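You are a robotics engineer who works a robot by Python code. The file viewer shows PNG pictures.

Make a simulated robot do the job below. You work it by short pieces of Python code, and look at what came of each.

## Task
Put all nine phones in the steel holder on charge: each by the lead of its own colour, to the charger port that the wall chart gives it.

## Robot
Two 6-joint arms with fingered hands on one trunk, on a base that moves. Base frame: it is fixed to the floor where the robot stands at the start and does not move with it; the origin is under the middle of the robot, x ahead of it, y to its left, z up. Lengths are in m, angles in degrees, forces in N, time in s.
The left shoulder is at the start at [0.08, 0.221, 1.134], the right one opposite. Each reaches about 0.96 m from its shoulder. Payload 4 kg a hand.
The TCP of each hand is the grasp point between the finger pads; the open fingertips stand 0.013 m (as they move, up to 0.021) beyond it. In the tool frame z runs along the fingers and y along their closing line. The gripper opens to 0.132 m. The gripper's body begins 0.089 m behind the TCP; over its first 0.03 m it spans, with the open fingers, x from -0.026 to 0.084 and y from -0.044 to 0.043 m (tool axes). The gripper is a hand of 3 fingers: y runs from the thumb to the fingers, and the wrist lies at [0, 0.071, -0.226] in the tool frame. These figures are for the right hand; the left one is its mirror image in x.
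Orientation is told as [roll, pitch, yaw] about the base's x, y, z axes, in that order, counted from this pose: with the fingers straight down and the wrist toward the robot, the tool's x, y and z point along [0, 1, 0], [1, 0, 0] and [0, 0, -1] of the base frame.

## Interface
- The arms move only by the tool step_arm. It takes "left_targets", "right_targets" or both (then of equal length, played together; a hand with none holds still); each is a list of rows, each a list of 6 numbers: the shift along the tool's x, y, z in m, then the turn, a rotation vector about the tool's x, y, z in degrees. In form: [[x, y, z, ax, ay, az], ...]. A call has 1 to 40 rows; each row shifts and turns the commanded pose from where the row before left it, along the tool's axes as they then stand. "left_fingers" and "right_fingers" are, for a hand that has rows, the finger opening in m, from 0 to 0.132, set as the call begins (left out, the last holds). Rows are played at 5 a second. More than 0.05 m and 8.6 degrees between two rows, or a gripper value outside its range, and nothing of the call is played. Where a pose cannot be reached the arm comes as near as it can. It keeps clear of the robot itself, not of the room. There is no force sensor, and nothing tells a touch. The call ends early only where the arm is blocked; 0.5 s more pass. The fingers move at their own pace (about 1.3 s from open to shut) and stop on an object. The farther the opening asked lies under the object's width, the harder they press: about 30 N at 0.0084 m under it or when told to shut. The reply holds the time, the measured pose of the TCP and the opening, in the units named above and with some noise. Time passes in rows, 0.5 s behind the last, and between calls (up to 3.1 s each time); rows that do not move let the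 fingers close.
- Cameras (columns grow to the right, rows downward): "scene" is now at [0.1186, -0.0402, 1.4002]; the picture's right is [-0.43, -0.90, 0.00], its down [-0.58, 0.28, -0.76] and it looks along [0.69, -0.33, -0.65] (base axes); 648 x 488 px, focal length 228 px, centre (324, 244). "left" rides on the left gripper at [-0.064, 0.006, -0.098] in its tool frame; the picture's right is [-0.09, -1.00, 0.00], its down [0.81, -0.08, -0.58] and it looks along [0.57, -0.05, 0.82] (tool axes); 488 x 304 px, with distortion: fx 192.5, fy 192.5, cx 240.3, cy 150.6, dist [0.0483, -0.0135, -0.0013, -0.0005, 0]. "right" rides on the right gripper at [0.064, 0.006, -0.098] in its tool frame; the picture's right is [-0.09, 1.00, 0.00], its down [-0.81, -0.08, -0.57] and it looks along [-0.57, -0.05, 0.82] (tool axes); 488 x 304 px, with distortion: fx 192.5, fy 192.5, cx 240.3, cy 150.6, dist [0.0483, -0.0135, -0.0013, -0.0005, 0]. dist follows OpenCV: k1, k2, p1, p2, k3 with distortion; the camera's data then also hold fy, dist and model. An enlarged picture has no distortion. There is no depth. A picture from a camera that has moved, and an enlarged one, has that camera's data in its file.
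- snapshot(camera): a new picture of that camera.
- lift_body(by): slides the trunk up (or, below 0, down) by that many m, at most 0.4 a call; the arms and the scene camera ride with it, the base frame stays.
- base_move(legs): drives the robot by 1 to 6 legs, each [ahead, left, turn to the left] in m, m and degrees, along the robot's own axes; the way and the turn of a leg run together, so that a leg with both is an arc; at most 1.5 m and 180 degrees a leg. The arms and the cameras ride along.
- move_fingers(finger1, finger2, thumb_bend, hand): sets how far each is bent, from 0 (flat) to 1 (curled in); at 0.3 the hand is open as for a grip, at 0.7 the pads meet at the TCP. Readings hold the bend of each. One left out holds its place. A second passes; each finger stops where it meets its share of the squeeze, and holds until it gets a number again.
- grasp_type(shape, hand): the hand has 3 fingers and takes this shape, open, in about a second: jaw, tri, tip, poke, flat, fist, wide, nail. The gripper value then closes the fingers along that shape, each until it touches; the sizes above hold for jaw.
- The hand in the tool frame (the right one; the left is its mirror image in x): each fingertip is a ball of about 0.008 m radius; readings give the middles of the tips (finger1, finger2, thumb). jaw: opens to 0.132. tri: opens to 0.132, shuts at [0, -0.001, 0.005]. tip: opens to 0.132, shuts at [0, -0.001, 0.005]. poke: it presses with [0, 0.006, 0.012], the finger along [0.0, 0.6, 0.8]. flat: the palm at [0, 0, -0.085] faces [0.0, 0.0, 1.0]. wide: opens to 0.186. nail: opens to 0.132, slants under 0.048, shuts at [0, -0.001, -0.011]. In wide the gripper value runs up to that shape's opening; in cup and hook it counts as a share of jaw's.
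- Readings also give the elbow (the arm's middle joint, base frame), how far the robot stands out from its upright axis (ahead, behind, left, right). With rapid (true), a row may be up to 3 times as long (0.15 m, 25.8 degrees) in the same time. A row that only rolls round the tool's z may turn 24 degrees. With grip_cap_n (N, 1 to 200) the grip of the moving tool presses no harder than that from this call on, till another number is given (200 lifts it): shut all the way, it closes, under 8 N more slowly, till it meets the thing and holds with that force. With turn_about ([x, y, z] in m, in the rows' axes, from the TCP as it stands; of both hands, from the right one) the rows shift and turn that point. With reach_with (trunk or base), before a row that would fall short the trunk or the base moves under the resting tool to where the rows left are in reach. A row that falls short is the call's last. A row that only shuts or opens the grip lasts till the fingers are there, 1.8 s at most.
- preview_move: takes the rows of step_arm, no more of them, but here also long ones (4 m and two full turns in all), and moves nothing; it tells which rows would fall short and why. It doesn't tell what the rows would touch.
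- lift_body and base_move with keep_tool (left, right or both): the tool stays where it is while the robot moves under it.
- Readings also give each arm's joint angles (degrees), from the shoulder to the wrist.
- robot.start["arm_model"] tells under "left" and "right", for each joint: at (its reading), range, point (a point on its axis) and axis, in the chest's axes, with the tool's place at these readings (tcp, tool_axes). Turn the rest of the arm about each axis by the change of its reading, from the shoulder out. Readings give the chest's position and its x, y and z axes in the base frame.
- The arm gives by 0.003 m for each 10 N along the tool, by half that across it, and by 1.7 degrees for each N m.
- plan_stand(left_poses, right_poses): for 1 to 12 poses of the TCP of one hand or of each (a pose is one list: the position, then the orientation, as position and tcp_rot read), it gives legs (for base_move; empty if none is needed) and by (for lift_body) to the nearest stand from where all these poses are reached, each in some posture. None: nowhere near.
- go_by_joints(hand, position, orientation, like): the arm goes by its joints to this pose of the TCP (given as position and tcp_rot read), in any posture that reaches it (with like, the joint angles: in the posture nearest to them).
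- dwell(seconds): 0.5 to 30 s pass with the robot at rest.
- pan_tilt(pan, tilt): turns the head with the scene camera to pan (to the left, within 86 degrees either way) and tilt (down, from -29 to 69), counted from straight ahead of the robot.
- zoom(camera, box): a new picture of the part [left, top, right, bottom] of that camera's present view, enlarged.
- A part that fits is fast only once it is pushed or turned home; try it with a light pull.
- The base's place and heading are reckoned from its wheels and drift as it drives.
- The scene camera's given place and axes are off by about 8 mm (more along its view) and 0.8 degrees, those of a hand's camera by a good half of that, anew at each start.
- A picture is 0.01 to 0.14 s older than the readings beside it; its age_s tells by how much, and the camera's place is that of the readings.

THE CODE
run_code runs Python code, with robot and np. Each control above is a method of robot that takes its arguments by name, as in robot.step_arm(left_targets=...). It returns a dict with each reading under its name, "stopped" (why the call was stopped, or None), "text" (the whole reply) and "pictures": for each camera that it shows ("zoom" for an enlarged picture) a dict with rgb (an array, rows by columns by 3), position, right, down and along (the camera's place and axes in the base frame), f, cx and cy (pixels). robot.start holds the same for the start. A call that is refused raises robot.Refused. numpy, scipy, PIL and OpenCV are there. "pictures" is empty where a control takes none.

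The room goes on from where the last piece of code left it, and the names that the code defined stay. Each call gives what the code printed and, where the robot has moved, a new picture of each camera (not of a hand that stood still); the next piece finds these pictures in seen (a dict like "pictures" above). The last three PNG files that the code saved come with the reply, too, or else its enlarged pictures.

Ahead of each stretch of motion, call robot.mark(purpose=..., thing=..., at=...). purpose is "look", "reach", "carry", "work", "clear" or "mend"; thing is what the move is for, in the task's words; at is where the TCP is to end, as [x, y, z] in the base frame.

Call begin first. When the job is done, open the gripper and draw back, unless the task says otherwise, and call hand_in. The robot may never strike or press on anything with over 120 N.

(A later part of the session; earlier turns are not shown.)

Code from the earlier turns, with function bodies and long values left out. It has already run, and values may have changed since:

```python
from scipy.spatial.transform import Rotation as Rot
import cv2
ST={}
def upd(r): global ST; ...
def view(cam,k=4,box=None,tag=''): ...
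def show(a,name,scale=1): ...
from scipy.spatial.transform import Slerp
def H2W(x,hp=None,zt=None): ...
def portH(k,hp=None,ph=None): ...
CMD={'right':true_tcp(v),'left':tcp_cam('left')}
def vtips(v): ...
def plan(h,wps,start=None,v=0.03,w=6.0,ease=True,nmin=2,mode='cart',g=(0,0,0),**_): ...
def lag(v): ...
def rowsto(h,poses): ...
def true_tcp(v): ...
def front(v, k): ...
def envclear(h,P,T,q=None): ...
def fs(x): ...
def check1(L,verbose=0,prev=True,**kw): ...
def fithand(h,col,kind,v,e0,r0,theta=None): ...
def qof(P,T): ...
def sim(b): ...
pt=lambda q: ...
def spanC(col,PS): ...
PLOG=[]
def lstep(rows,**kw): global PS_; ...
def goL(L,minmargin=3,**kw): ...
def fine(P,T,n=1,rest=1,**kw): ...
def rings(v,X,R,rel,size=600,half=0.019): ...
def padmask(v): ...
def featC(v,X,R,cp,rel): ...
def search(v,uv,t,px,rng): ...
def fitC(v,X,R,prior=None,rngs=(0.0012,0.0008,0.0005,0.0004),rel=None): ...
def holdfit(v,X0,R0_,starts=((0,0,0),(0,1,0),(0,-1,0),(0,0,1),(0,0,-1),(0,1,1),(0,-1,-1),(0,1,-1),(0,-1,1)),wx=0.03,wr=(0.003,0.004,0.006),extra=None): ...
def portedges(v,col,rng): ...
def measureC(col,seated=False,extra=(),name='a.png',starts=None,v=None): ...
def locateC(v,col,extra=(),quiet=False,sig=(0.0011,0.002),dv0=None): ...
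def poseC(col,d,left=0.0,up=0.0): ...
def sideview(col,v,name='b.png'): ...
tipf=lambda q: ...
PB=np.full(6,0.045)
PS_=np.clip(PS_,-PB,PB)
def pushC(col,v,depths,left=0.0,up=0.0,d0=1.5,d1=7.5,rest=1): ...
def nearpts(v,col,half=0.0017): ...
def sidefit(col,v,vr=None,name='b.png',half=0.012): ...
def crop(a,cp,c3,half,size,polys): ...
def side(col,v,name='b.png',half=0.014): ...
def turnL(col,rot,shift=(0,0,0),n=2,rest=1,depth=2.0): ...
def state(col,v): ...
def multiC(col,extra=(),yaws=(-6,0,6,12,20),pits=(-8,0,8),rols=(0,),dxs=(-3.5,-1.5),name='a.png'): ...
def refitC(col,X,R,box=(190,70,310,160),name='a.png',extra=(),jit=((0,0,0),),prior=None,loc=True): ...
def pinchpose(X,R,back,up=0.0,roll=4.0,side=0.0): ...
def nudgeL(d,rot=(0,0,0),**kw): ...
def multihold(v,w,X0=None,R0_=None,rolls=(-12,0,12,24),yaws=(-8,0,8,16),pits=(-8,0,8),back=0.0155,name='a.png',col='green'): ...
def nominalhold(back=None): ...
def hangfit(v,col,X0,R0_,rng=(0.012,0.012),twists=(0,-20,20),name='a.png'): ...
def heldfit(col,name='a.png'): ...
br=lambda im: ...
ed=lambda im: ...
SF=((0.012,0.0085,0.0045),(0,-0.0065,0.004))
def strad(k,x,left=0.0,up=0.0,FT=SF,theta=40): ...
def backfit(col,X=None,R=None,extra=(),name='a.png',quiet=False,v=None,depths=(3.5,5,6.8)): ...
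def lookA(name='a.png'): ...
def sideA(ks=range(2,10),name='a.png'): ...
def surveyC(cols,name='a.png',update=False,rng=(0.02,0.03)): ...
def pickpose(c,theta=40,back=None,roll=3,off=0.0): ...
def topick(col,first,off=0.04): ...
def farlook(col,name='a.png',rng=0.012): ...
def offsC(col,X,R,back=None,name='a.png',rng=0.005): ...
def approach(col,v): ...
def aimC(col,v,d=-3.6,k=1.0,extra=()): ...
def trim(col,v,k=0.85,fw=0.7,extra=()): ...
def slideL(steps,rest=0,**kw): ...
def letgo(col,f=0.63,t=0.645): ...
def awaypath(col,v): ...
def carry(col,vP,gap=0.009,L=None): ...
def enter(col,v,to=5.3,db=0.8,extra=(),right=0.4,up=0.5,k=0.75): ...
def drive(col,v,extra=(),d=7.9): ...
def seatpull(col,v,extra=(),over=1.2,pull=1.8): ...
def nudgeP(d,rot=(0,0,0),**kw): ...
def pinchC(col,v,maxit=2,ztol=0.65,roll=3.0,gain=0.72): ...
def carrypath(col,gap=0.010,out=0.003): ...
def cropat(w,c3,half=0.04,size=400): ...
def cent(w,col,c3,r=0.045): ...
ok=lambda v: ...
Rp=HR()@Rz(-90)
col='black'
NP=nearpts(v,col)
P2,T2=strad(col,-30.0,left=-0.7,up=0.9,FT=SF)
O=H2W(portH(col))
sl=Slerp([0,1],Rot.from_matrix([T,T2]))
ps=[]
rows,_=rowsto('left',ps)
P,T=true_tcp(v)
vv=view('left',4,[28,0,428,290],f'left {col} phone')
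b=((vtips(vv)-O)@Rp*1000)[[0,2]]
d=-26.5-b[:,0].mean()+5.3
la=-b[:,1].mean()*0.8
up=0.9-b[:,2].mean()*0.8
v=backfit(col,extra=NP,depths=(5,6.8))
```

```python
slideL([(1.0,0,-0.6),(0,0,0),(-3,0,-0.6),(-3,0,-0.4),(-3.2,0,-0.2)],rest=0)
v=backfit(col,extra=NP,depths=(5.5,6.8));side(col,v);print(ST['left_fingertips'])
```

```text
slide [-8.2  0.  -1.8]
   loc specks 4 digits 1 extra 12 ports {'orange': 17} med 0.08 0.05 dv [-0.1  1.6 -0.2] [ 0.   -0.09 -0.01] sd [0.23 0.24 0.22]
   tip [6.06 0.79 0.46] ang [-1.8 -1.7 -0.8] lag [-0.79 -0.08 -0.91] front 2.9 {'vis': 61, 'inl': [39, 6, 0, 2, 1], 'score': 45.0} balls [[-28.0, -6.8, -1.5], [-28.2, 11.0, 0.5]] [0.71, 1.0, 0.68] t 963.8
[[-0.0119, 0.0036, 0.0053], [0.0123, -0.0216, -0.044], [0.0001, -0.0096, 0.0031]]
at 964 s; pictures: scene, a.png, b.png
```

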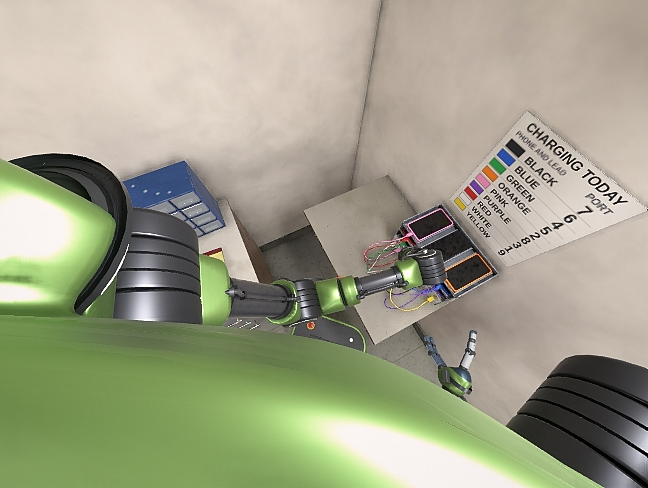

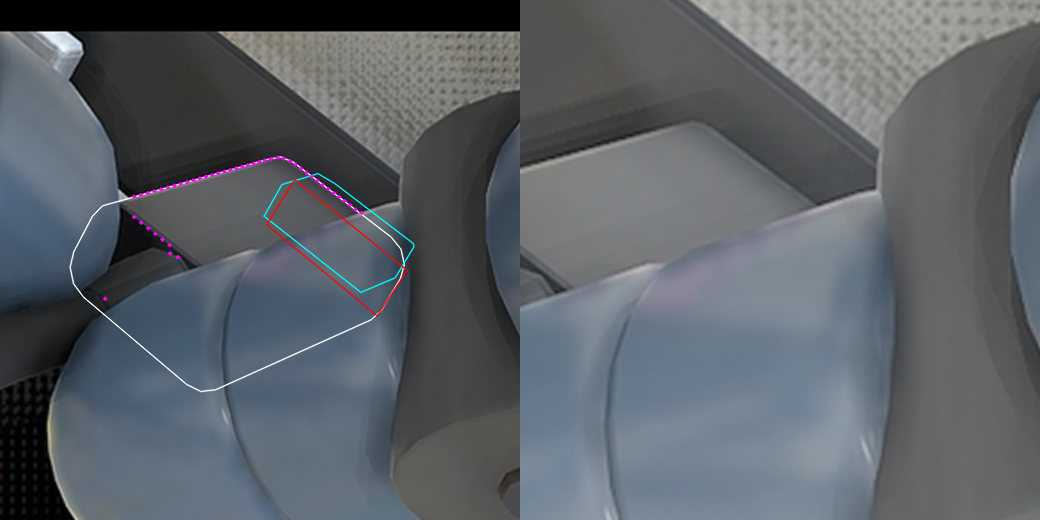

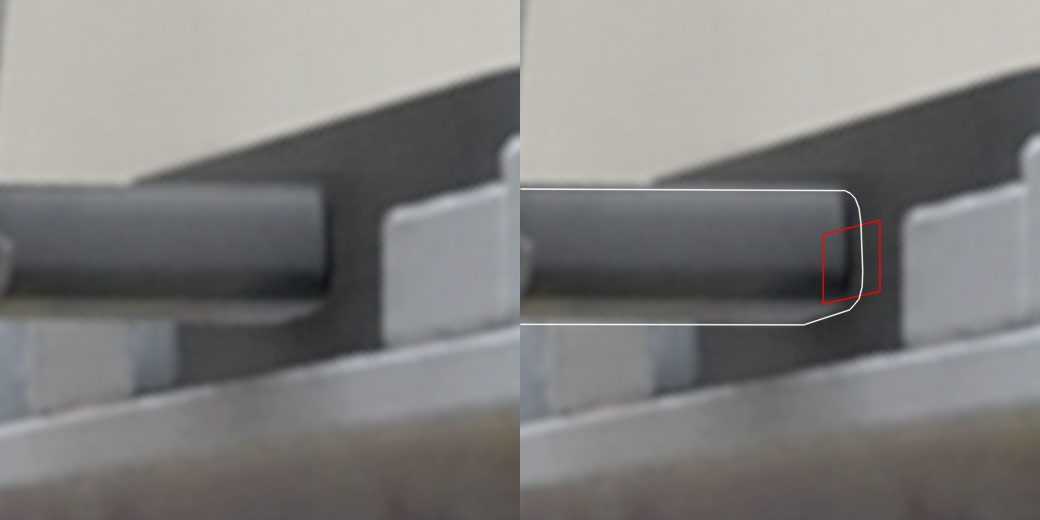

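```python
v=letgo(col,0.635,0.64);side(col,v);vB=v
```

```text
loc specks 3 digits 1 extra 12 ports {'orange': 19} med 0.1 0.04 dv [-0.9  0.9 -0.6] [ 0.09 -0.06 -0.08] sd [0.21 0.26 0.19]
   front [-2.17  0.35  0.81] tip [4.83 0.43 0.95] ang [-1.8 -1.2  0.6] lag [ 0.24 -0.52 -0.45] {'vis': 183, 'inl': [103, 17, 17, 13, 11], 'score': 127.0} balls [[-21.3, -18.7, 4.1], [-32.9, 19.4, -5.0]]
   front 2.97 [0.62, 1.0, 0.64]
at 965 s; pictures: scene, left, a.png, b.png
```

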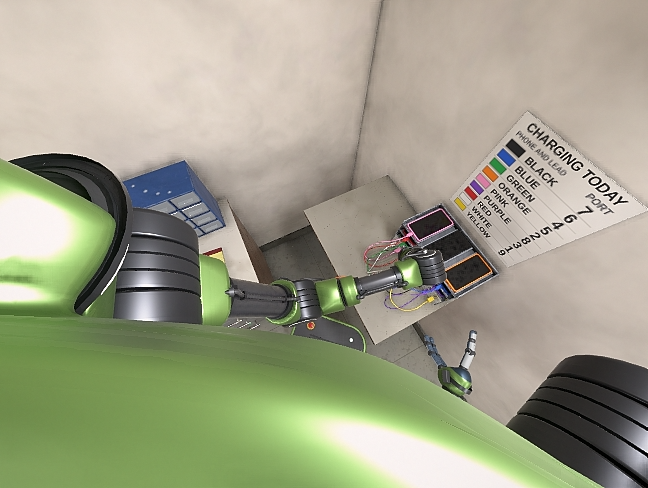

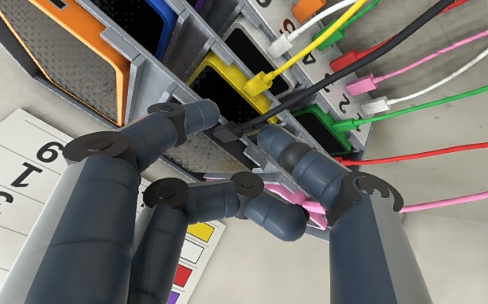

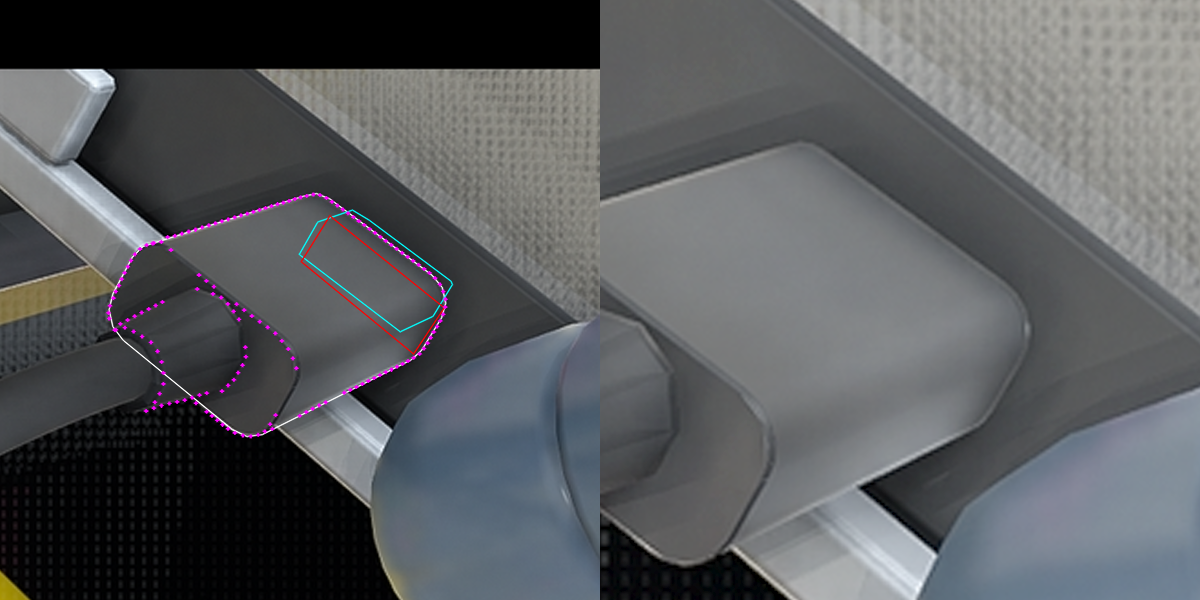

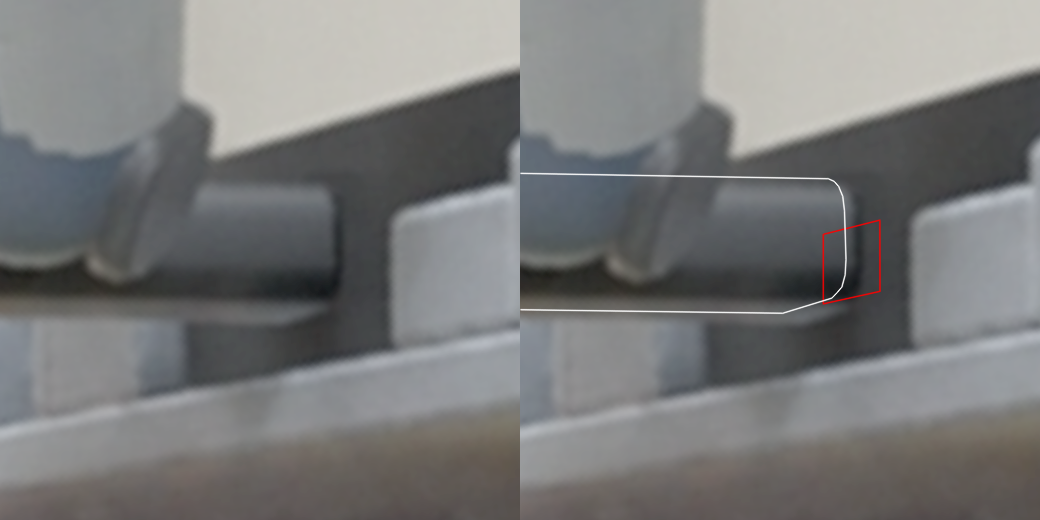

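```python
sv,out=surveyC(['orange'])
```

```text
locate scene survey 0 ['orange'] 0 med 0.0 dv [ 0.   -0.07  0.01] [ 0. -0. -0.] sd [1.51 1.37 1.86]
orange was [ 0.128  0.322 -0.087] now [ 0.142  0.317 -0.072] shift across the view [16.3 -6.6  4.2] turn [0. 0. 0.]
at 965 s; pictures: a.png, b.png
```

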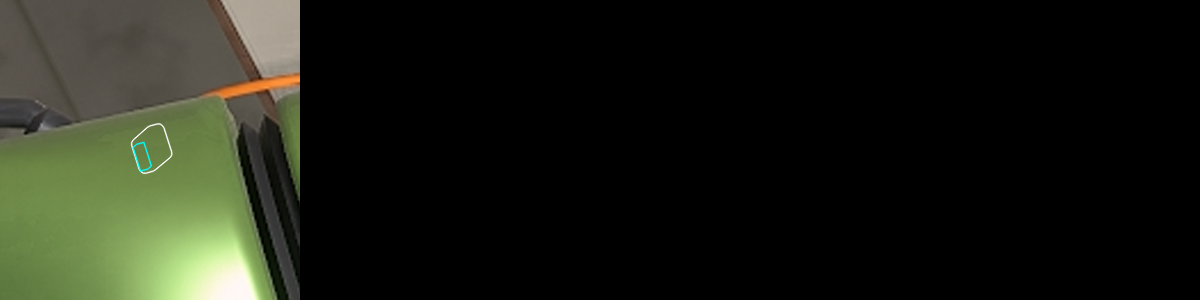

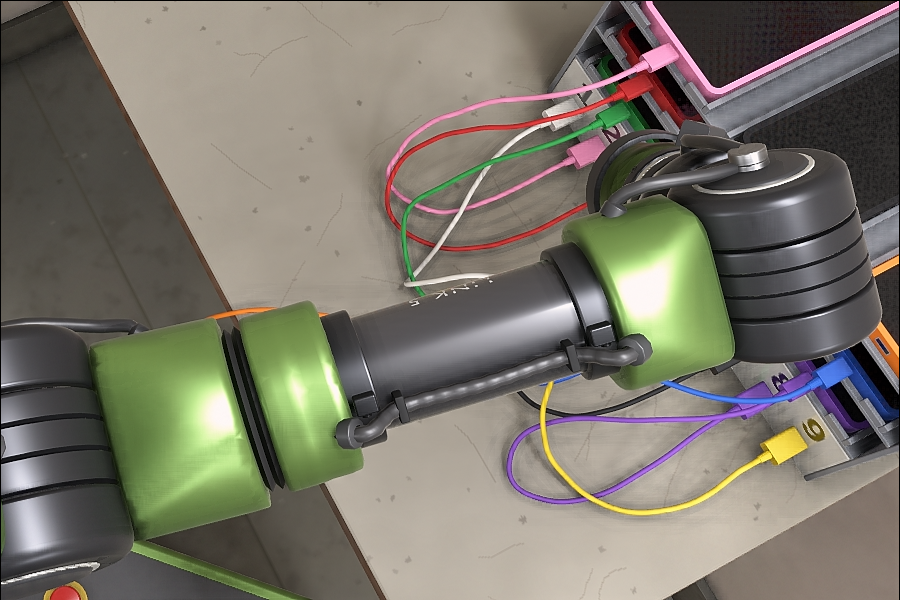

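```python
col='orange';A_,first=awaypath('black',vB);E1=1.8;Z0=-0.6
L=A_+topick(col,first);PS=check1(L,v=0.03,w=7,mode='hyb',verbose=3)
sav=CMD['left'];CMD['left']=pickpose(col);L2=carrypath(col,0.009,0.003);PS2=check1(L2,v=0.03,w=7,mode='hyb',verbose=3,prev=False);print(spanC(col,PS2).round(3));CMD['left']=sav
rows,_,_=plan('left',L,start=CMD['left'],v=0.03,w=7,mode='hyb')
robot.mark(purpose='reach',thing='orange lead, phone-end plug',at=pickpose(col)[0].round(3).tolist())
lstep(rows,grip_cap_n=24)
v=farlook(col)
```

```text
left 32 rows margin 15 jump 7 {'wall': (212, 0), 'holder': (29, 0), 'table': (43, 27), 'desk': (101, 31), 'body': (26, 27)} right arm 208 end q [ 12. -16.  72.  59. -87.  13.]
     0 [0.004 0.028 0.184] [-56.  14.  86. -31. -93. -34.]
     3 [0.004 0.085 0.213] [ -57.    6.  101.  -31. -100.  -37.]
     6 [0.017 0.13  0.211] [-53.  -2. 111. -22. -98. -31.]
     9 [0.036 0.167 0.207] [-44. -10. 117.  -4. -96. -22.]
     12 [0.056 0.199 0.2  ] [-34. -16. 119.  12. -94. -13.]
     15 [0.074 0.231 0.184] [-26. -20. 119.  22. -92.  -7.]
     18 [0.093 0.26  0.149] [-18. -23. 115.  32. -91.  -2.]
     21 [0.11  0.287 0.104] [ -9. -23. 107.  40. -90.   2.]
     24 [0.121 0.312 0.056] [ -1. -23.  98.  47. -89.   7.]
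     27 [0.126 0.334 0.008] [  6. -21.  86.  54. -88.  10.]
     30 [ 0.127  0.35  -0.037] [ 12. -17.  73.  59. -87.  13.]
  left 33 rows margin 14 jump 7 {'wall': (213, 32), 'holder': (26, 32), 'table': (31, 1), 'desk': (100, 0), 'body': (32, 4)} right arm 109 end q [-69.  19.  76. -38. -94. -28.]
     0 [ 0.124  0.328 -0.065] [  6. -12.  63.  63. -81.  12.]
     3 [ 0.119  0.327 -0.012] [  5. -19.  80.  60. -83.  16.]
     6 [0.112 0.308 0.03 ] [ -2. -22.  91.  53. -82.   9.]
     9 [0.103 0.285 0.069] [-10. -23. 100.  45. -82.   3.]
     12 [0.089 0.261 0.115] [-18. -24. 109.  36. -83.  -1.]
     15 [0.07  0.234 0.159] [-27. -22. 116.  25. -85.  -5.]
     18 [0.047 0.204 0.187] [-36. -19. 118.  13. -87.  -9.]
     21 [0.016 0.173 0.191] [-47. -13. 116.  -1. -90. -13.]
     24 [-0.034  0.141  0.19 ] [-61.  -5. 109. -20. -95. -18.]
     27 [-0.081  0.101  0.187] [ -70.    6.   96.  -35. -100.  -23.]
     30 [-0.099  0.044  0.178] [-70.  17.  80. -38. -97. -27.]
[0.322 0.32  0.316 0.311 0.304 0.297 0.289 0.282 0.275 0.27  0.265 0.262 0.259 0.256 0.254 0.252 0.25  0.247 0.243 0.237 0.229 0.221 0.214 0.208 0.203 0.199 0.197 0.195 0.192 0.189 0.18  0.177 0.177]
   orange [ 0.1289  0.3236 -0.0868] in hand [array([ 37.8,   3. , -30.4]), array([-5.8,  0.7,  3.7])] {'vis': 186, 'inl': [113, 12, 18, 18, 11], 'score': 137.9}
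   moved [-0.  -0.7  1.4] along ray -0.8 [-2.8  0.7  3.7] specks 0 [0. 0. 0.]
at 972 s; pictures: scene, left, a.png
```

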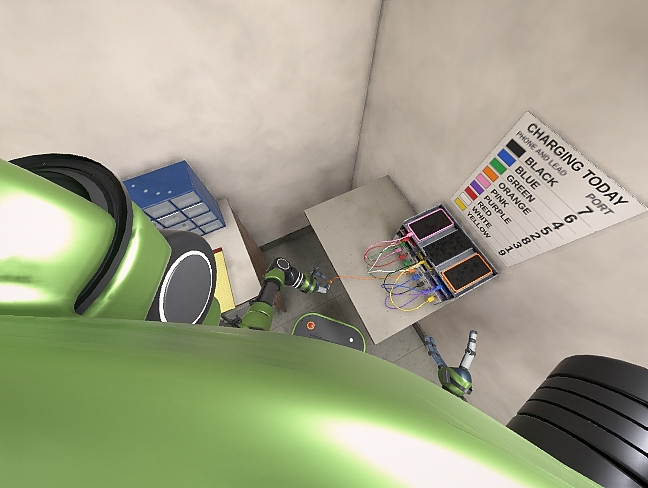

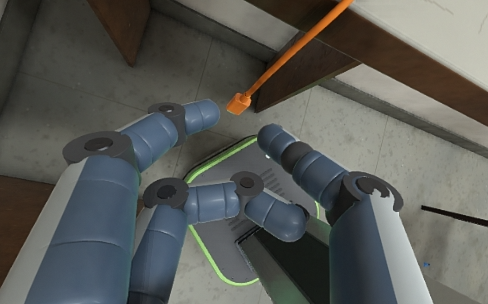

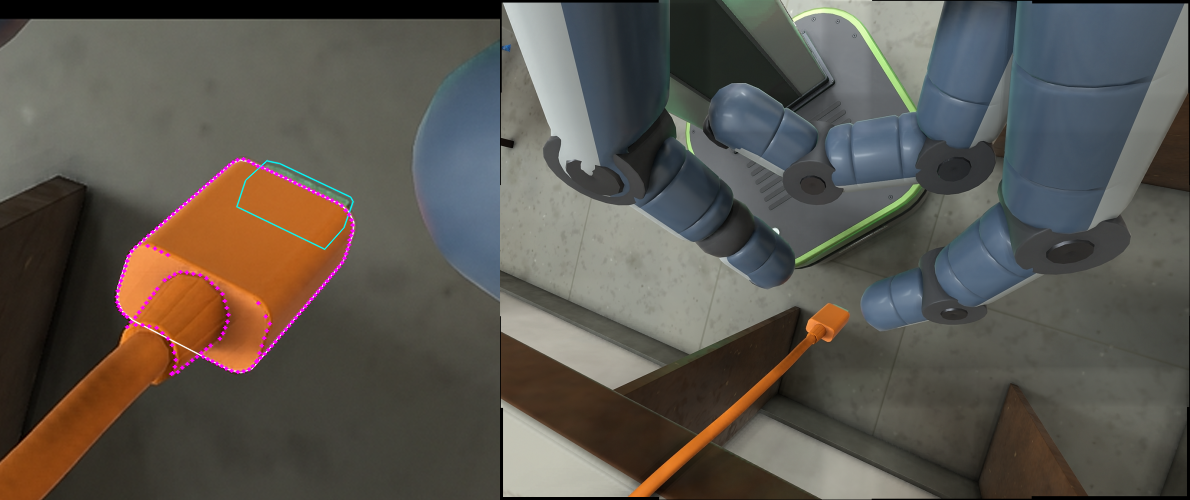

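```python
vF=v
sv=view('scene',6,(352,228,456,317),'leads');show(cv2.resize(sv['rgb'],None,fx=1.5,fy=1.5,interpolation=cv2.INTER_CUBIC),'b.png')
v=approach(col,vF)
```

```text
left 5 rows margin 29 jump 4 {'wall': (517, 4), 'holder': (323, 4), 'table': (33, 4), 'desk': (87, 4), 'body': (63, 0)} right arm 379 end q [  8. -10.  58.  66. -80.  10.]
   orange [ 0.1293  0.3226 -0.0874] in hand [array([14.8, -0.6, -3.3]), array([-2.3,  0.5, -0.2])] {'vis': 180, 'inl': [104, 25, 18, 16, 10], 'score': 134.0}
   t 973.7 off [ 0.63 -2.38 -3.27] z to line -3.48 [-2.3  0.5 -0.2] balls [[-11.0, -17.1, 2.8], [-18.4, 22.1, 0.7]]
at 974 s; pictures: scene, left, b.png, a.png
```

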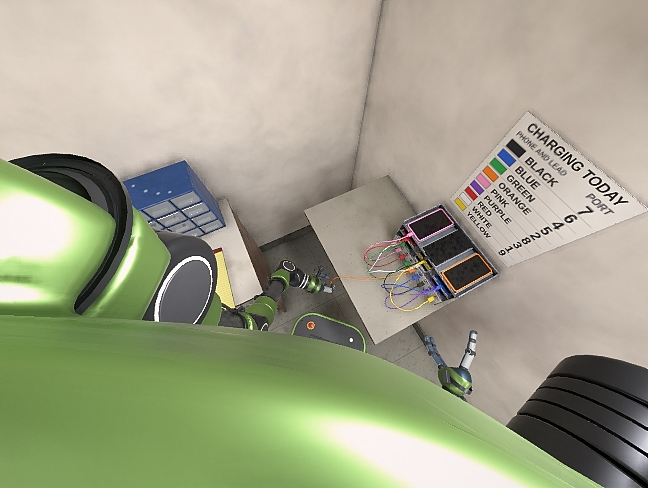

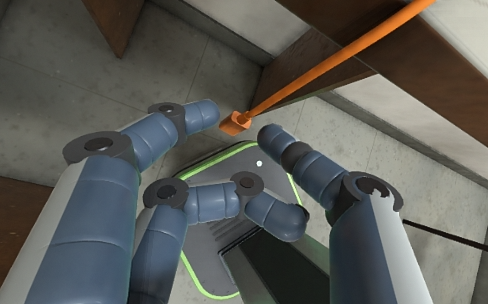

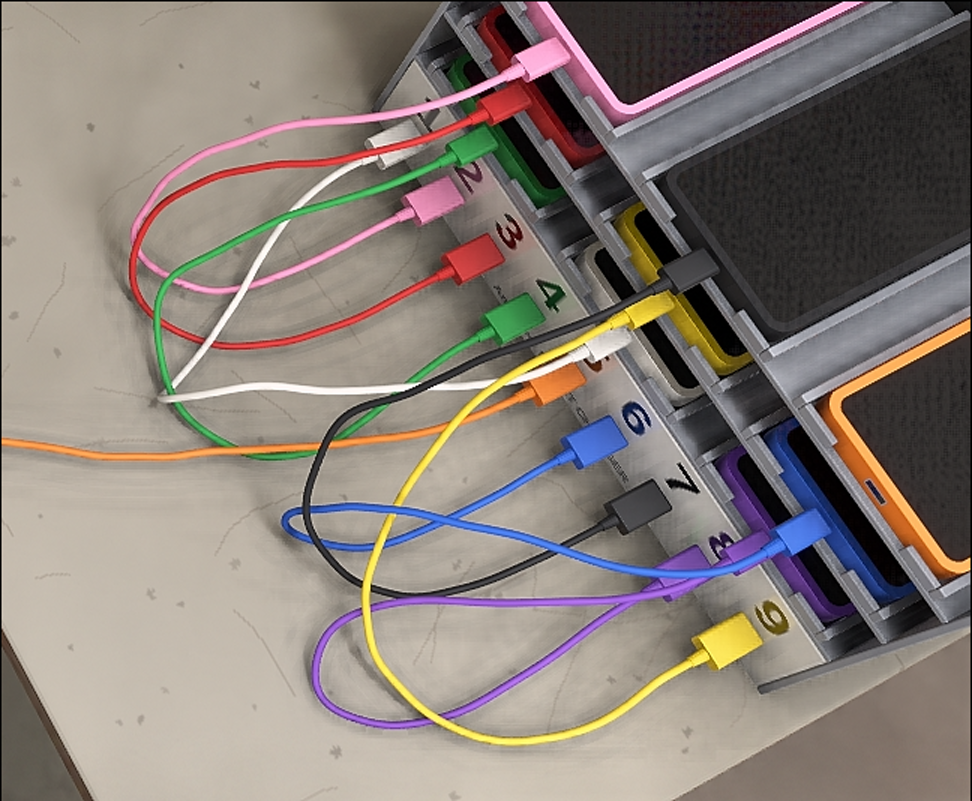

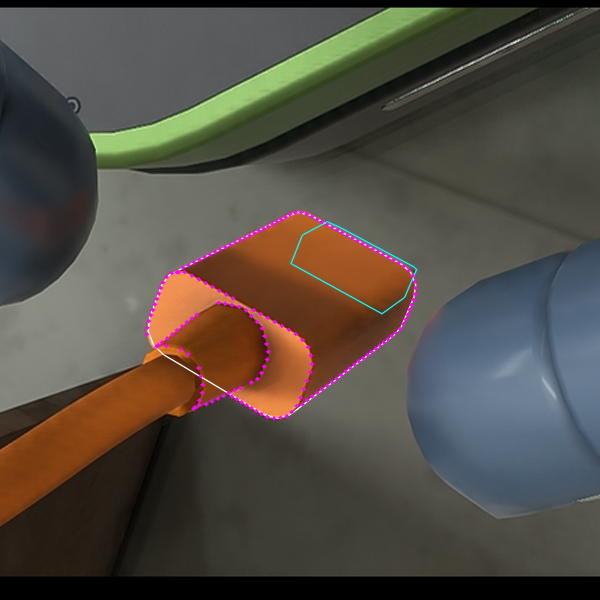

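```python
X,R=v['plug'];CMD['left']=true_tcp(v);m1=-2.1;nudgeP([0.3,m1,(v['ez']-Z0)*0.85+v['s']*m1],[0,0,0])
v=offsC(col,X,R)
```

```text
orange [ 0.129   0.3227 -0.0874] in hand [array([14.9,  1.9, -1.4]), array([-2.3,  0.1, -0.2])] {'vis': 178, 'inl': [104, 24, 17, 15, 10], 'score': 133.9}
   t 974.2 off [ 0.71  0.05 -1.44] z to line -0.77 [-2.3  0.1 -0.2] balls [[-11.0, -19.4, 1.0], [-18.5, 19.7, -1.1]]
at 974 s; pictures: scene, a.png
```

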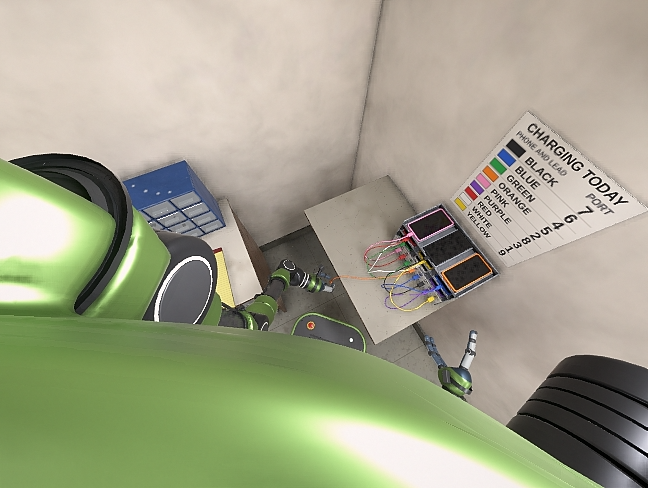

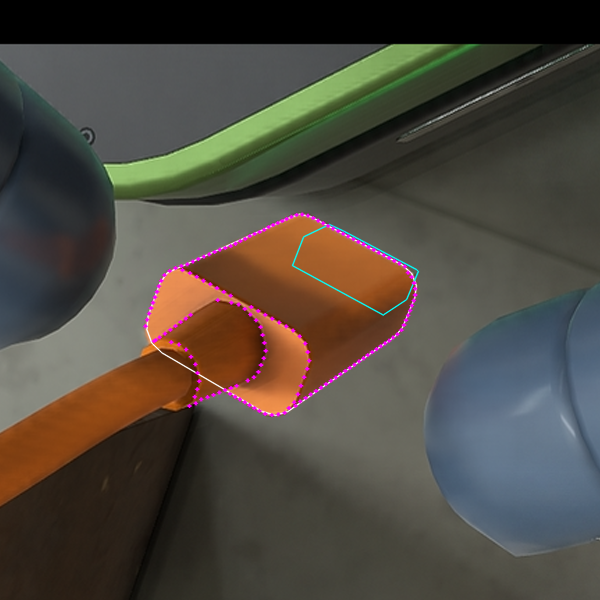

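```python
vP=pinchC(col,v,ztol=0.6,maxit=0)
```

```text
closed [0.66, 1.0, 0.73] 0.0082 [[-0.0116, 0.0149, 0.005], [0.0006, -0.0033, 0.0022]] t 975.3
   held [array([15.3, -3. ,  2.2]), array([ 9.8, -1.9,  2.6])] balls [[-14.1, -10.0, -0.2], [-13.5, 12.1, -0.7]] {'vis': 121, 'inl': [43, 13, 18, 17, 11], 'score': 72.0}
at 975 s; pictures: scene, left, a.png
```

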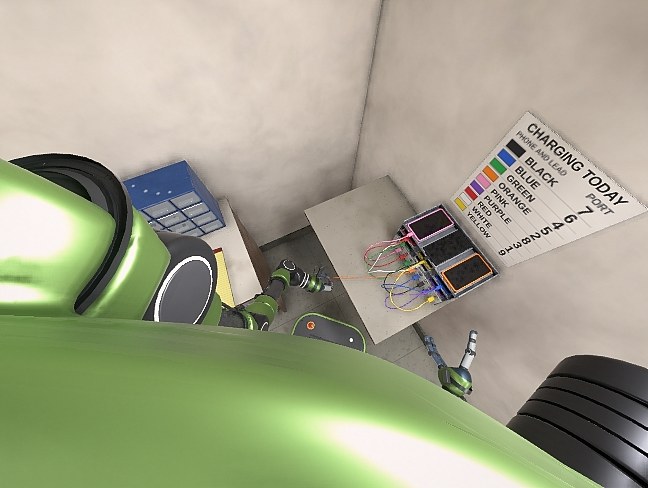

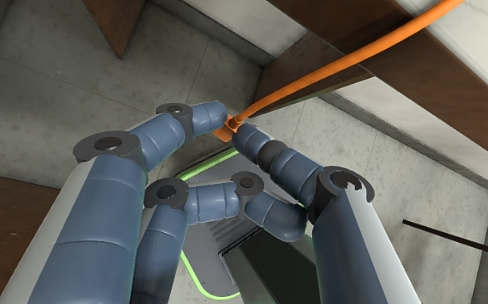

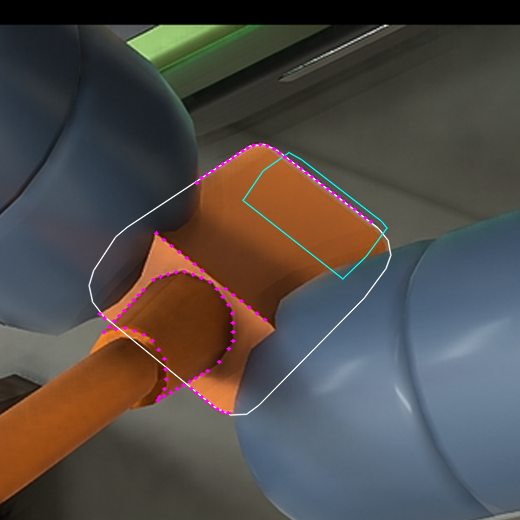

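```python
CMD['left']=true_tcp(vP);L=carrypath(col,0.009,0.003);v=carry(col,vP,L=L)
```

```text
left 32 rows margin 18 jump 7 {'wall': (213, 31), 'holder': (28, 31), 'table': (30, 0), 'desk': (93, 0), 'body': (29, 4)} right arm 123 end q [-64.  17.  80. -28. -91. -33.]
   span 0.326 0.326
   loc specks 0 digits 4 extra 0 ports {'orange': 42} med 0.08 0.01 dv [-1.2  0.7 -0.7] [-0.01  0.09  0.03] sd [0.25 0.22 0.35]
   tip in/left/up [-10.72  -0.92   0.92] ang [-1.1 -1.2  0.4] | slip [-0.3  0.1  0.5] [-0.9 -1.2  0.4] lag [ 1.38  1.05 -0.29] front -3.83 {'vis': 126, 'inl': [42, 12, 17, 15, 5], 'score': 66.1} t 982.6
   bend [0.66, 1.0, 0.73] open 0.0082 in hand [array([15. , -3. ,  2.7]), array([ 8.9, -3.2,  2.9])] balls [[-13.9, -10.0, -0.5], [-13.1, 12.1, -0.6]]
at 983 s; pictures: scene, left, a.png, b.png
```

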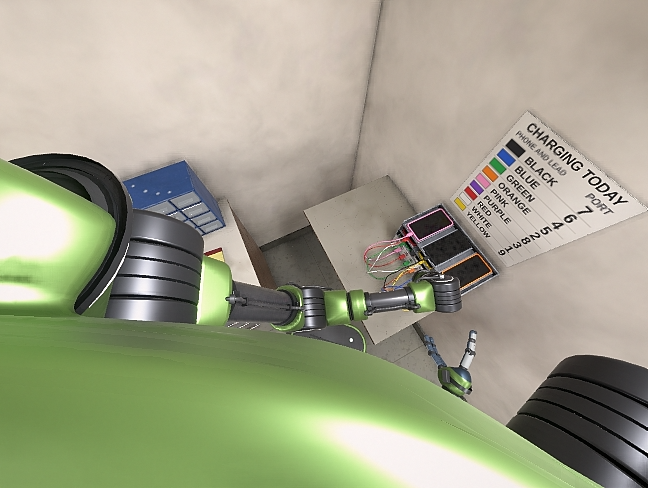

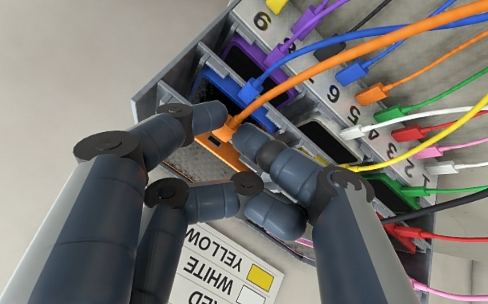

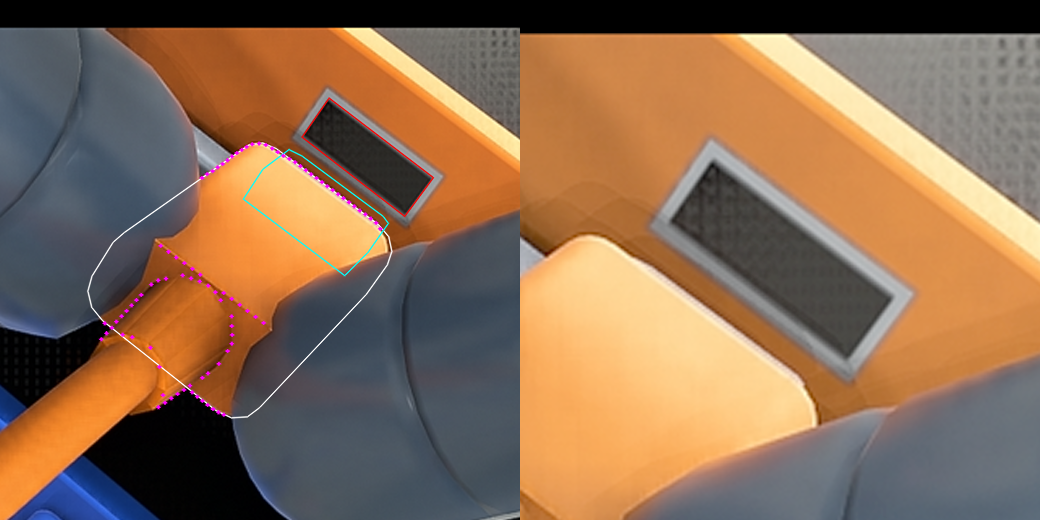

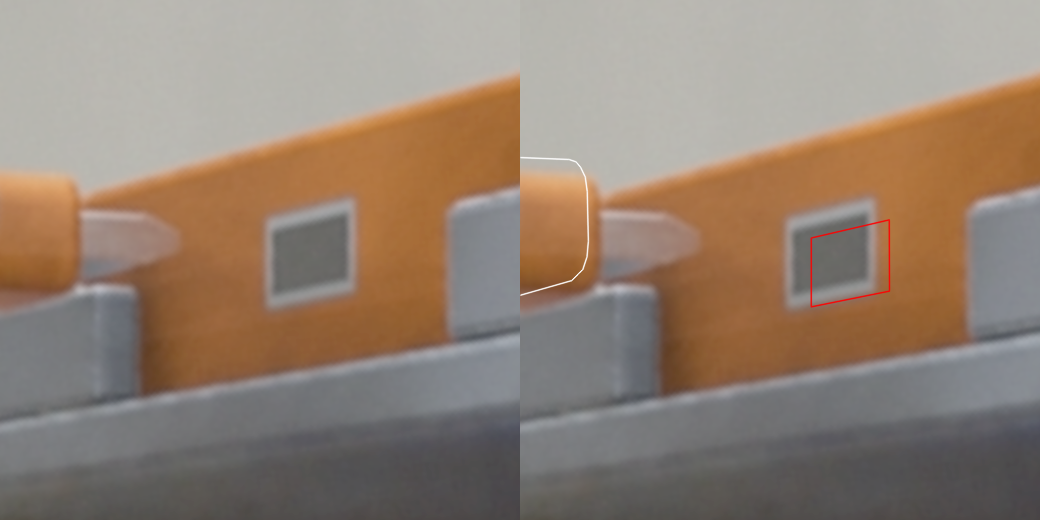

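```python
db=2.2;BIAS=np.array([-0.55,1.25]);NP=nearpts(v,col);print(len(NP))
v=aimC(col,v,d=-2.4-db,k=1.0,extra=NP);side(col,v);state(col,v)
```

```text
9
   loc specks 0 digits 4 extra 9 ports {'orange': 19} med 0.08 0.02 dv [-1.3  0.6 -1.1] [0.14 0.12 0.02] sd [0.19 0.22 0.22]
   tip in/left/up [-5.96  0.11  3.69] ang [-0.1 -0.4 -0. ] | slip [-0.4 -0.1  0.3] [-0.1 -0.2 -0. ] lag [ 1.01 -0.73 -2.09] front 0.87 {'vis': 123, 'inl': [43, 12, 18, 13, 5], 'score': 66.1} t 983.8
   bend [0.66, 1.0, 0.73] open 0.0082 in hand [array([14.6, -3.2,  2.9]), array([ 8.8, -3.4,  2.8])] balls [[-13.5, -9.9, -0.7], [-12.8, 12.2, -0.8]]
at 984 s; pictures: scene, left, a.png, b.png
```

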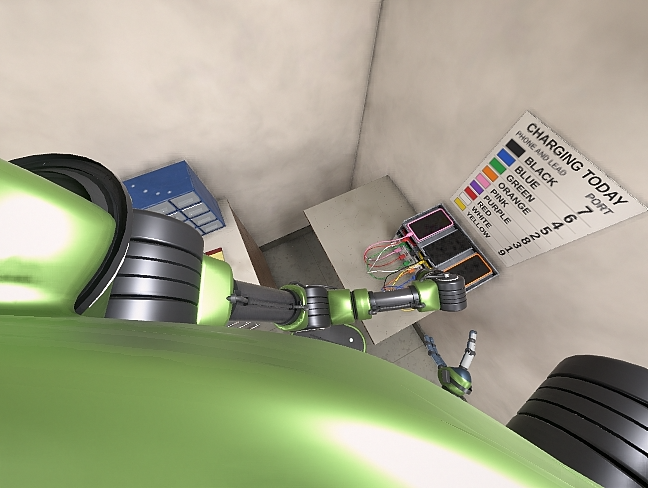

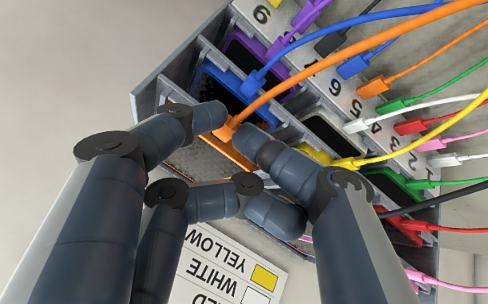

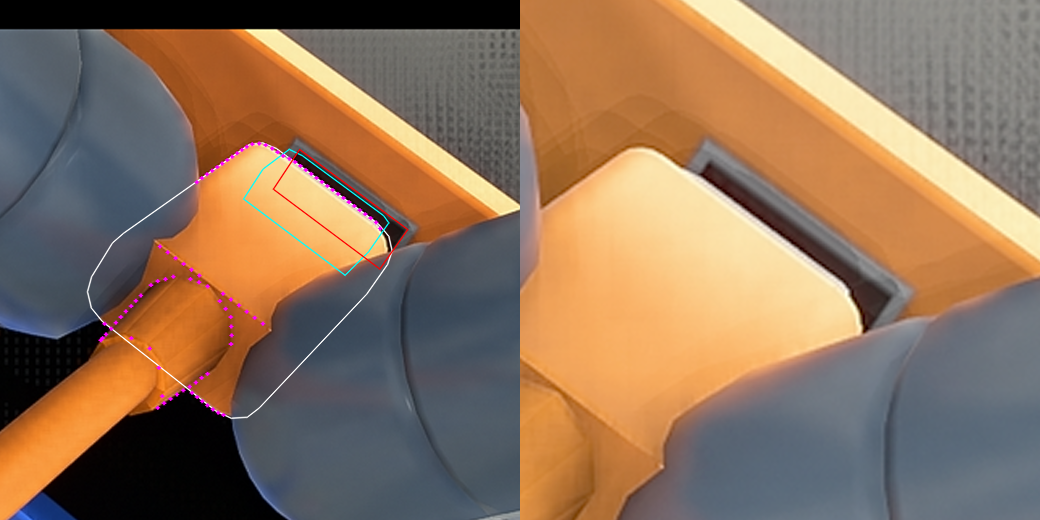

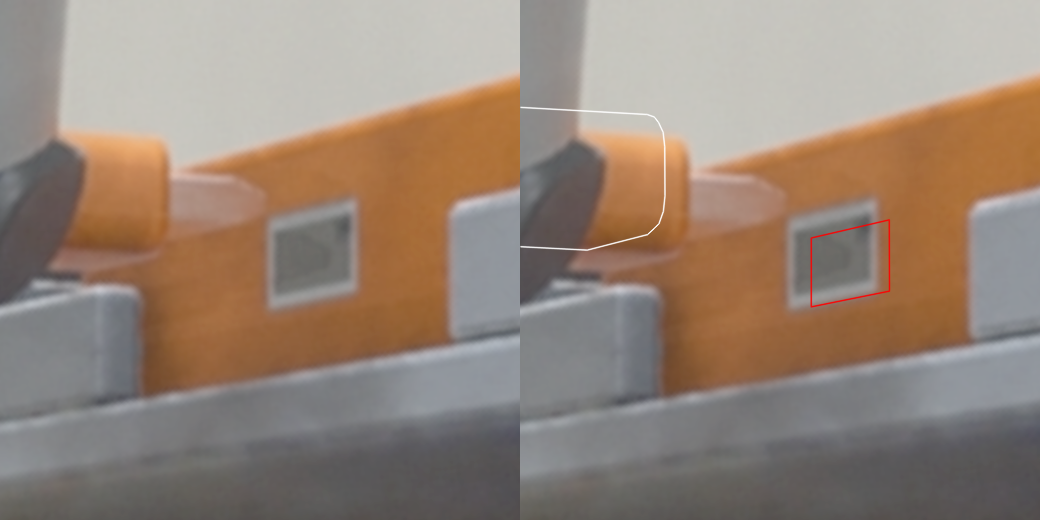

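```python
print(PB,PS_)
for p in PLOG[-22:]: print(p['n'],'dq',p['dq'].round(2),'dr-dq',(p['dr']-p['dq']).round(2),'pred',(p['s0']-p['s1']).round(2))
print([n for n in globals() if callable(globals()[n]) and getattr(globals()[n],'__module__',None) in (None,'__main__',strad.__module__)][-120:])
```

```text
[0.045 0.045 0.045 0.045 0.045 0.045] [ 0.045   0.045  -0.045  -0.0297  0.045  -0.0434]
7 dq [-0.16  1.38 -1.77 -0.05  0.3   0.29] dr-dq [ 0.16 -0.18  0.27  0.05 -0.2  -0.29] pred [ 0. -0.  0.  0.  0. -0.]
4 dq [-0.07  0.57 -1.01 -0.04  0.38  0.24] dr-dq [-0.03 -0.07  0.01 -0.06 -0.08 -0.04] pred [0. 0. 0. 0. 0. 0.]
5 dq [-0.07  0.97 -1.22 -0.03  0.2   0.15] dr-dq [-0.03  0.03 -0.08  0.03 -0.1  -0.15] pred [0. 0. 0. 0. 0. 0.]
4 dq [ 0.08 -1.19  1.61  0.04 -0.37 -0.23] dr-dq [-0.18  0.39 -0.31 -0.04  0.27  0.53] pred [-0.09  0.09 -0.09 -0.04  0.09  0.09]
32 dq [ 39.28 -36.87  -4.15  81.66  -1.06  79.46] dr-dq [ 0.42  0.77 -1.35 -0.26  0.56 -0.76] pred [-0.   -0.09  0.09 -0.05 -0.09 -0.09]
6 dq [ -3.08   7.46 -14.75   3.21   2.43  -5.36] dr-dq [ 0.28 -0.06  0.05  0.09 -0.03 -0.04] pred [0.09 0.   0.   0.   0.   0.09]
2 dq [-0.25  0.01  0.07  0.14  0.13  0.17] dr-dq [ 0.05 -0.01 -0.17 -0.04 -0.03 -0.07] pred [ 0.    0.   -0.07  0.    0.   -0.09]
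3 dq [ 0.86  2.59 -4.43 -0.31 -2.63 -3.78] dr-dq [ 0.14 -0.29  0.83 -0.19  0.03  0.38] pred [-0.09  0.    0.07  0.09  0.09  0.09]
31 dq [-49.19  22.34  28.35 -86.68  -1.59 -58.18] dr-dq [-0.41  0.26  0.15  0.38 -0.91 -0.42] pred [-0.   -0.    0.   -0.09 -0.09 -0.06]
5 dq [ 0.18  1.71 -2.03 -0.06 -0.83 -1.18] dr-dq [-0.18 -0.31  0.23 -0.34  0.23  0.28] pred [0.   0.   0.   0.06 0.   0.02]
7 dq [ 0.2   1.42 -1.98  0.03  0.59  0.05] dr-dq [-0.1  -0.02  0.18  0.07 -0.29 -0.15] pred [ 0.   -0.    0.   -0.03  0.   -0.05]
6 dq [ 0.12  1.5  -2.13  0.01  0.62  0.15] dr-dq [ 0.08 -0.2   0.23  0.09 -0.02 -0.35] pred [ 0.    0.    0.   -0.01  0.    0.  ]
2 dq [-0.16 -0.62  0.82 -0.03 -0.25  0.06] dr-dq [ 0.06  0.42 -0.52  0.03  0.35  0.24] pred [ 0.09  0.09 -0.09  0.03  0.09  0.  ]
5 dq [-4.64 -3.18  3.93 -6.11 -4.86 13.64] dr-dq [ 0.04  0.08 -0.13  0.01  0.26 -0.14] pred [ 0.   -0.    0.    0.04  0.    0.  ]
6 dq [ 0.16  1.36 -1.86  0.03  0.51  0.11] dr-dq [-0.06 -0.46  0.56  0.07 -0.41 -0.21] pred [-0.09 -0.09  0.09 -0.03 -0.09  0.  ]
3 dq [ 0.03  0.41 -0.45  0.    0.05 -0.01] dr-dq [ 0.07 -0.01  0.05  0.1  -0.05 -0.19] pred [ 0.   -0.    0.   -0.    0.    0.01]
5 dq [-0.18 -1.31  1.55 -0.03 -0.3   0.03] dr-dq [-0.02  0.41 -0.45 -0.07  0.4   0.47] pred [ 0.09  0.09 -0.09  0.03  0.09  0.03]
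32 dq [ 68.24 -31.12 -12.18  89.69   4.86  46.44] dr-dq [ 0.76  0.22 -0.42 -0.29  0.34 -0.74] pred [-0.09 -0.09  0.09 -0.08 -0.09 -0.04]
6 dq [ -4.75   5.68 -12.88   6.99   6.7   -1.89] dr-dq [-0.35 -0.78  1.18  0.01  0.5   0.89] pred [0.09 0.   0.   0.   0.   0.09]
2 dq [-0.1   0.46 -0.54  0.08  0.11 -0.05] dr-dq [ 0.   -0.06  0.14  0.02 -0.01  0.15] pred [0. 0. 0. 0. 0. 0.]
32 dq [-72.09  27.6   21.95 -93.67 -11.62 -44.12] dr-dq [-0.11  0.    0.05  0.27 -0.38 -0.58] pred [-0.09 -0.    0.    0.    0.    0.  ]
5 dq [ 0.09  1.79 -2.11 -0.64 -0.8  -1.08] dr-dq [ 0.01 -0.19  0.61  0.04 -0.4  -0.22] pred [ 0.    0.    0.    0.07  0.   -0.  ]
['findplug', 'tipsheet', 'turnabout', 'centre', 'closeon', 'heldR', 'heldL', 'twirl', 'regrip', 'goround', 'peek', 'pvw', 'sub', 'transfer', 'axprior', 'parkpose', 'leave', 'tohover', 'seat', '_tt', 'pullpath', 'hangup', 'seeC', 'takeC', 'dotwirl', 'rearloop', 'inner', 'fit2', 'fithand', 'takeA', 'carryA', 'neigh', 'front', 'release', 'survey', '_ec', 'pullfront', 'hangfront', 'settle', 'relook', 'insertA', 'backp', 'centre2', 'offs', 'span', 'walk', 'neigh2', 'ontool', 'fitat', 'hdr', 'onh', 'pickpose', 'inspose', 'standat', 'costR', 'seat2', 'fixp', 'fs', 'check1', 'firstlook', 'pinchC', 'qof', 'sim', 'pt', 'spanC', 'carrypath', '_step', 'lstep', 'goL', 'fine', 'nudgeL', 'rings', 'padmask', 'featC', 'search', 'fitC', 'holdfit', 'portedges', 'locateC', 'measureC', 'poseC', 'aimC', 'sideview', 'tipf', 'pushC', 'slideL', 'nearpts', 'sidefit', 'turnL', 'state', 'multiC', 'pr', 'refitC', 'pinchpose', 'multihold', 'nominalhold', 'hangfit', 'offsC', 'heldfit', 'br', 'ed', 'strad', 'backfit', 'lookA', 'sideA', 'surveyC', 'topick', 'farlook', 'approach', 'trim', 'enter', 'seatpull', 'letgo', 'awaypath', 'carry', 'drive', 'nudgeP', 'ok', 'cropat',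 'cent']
at 984 s; pictures: none, as the robot has not moved
```

```python
db=2.7;BIAS=np.array([-0.65,1.5])
slideL([(0.3,-0.4,-1.0),(0.5,-0.2,-0.5)],rest=1)
v=measureC(col,extra=NP);side(col,v);state(col,v)
```

```text
slide [ 0.8 -0.6 -1.5]
   loc specks 0 digits 4 extra 9 ports {'orange': 21} med 0.06 0.02 dv [-1.7  2.3 -0.8] [0.1  0.04 0.08] sd [0.15 0.2  0.18]
   tip in/left/up [-4.09 -0.31  2.11] ang [-0.2 -0.   0.1] | slip [-0.2 -0.   0. ] [-0.1  0.3  0. ] lag [-0.22 -0.9  -2.07] front 0.16 {'vis': 123, 'inl': [42, 13, 17, 11, 5], 'score': 66.4} t 984.5
   bend [0.66, 1.0, 0.73] open 0.0082 in hand [array([14.4, -3.2,  2.9]), array([ 8.7, -3.1,  2.9])] balls [[-13.3, -9.9, -0.8], [-12.6, 12.2, -0.9]]
at 984 s; pictures: scene, a.png, b.png
```

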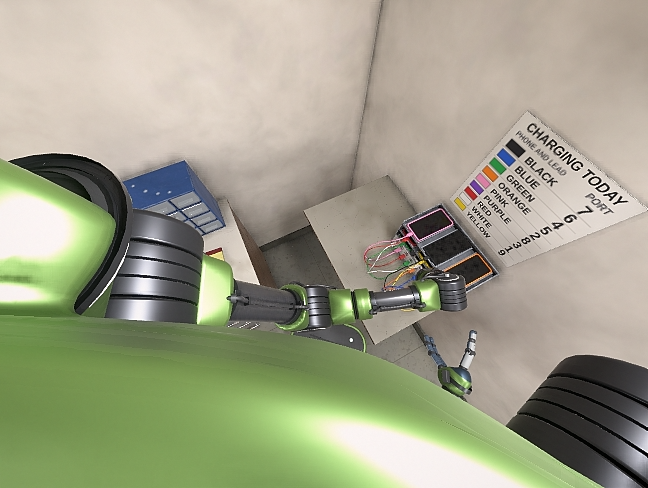

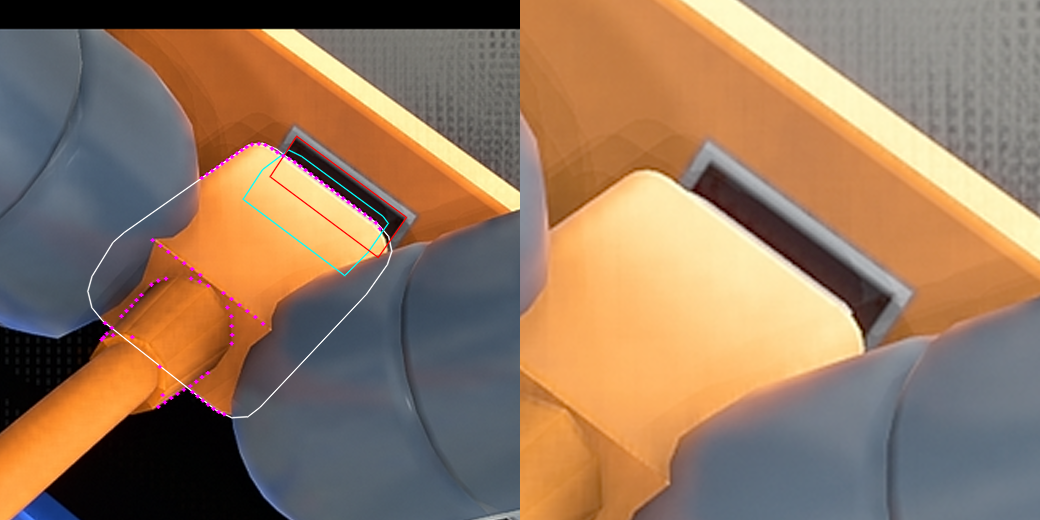

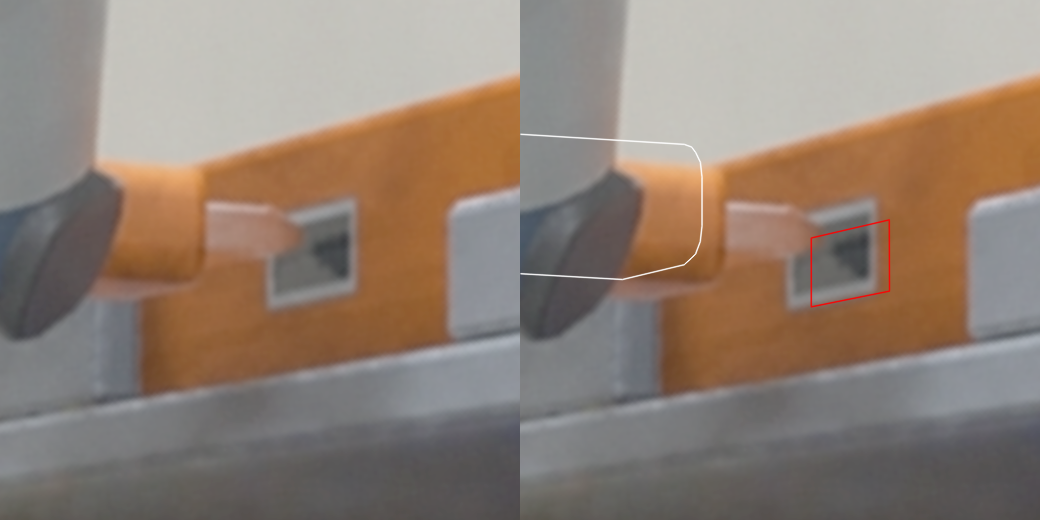

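```python
v=enter(col,v,to=5.0,db=db,extra=NP,k=1.1,right=0.1,up=0.0)
```

```text
slide [ 6.4 -0.5 -0.7]
   loc specks 0 digits 4 extra 9 ports {'orange': 16} med 0.09 0.01 dv [-1.4  0.3 -0.5] [ 0.03 -0.06 -0.08] sd [0.2  0.19 0.21]
   tip in/left/up [-0.09 -0.86  0.97] ang [0.3 1.5 0.3] | slip [-0.1  0.2 -0.7] [0.4 1.5 0.3] lag [ 2.09 -0.57 -2.52] front 1.02 {'vis': 125, 'inl': [45, 13, 16, 14, 5], 'score': 68.6} t 985.7
   bend [0.66, 1.0, 0.73] open 0.0081 in hand [array([14.4, -2.8,  2.2]), array([ 9.1, -1.6,  3.3])] balls [[-13.3, -10.0, -0.4], [-12.5, 12.0, -0.6]]
at 986 s; pictures: scene, left, a.png, b.png
```

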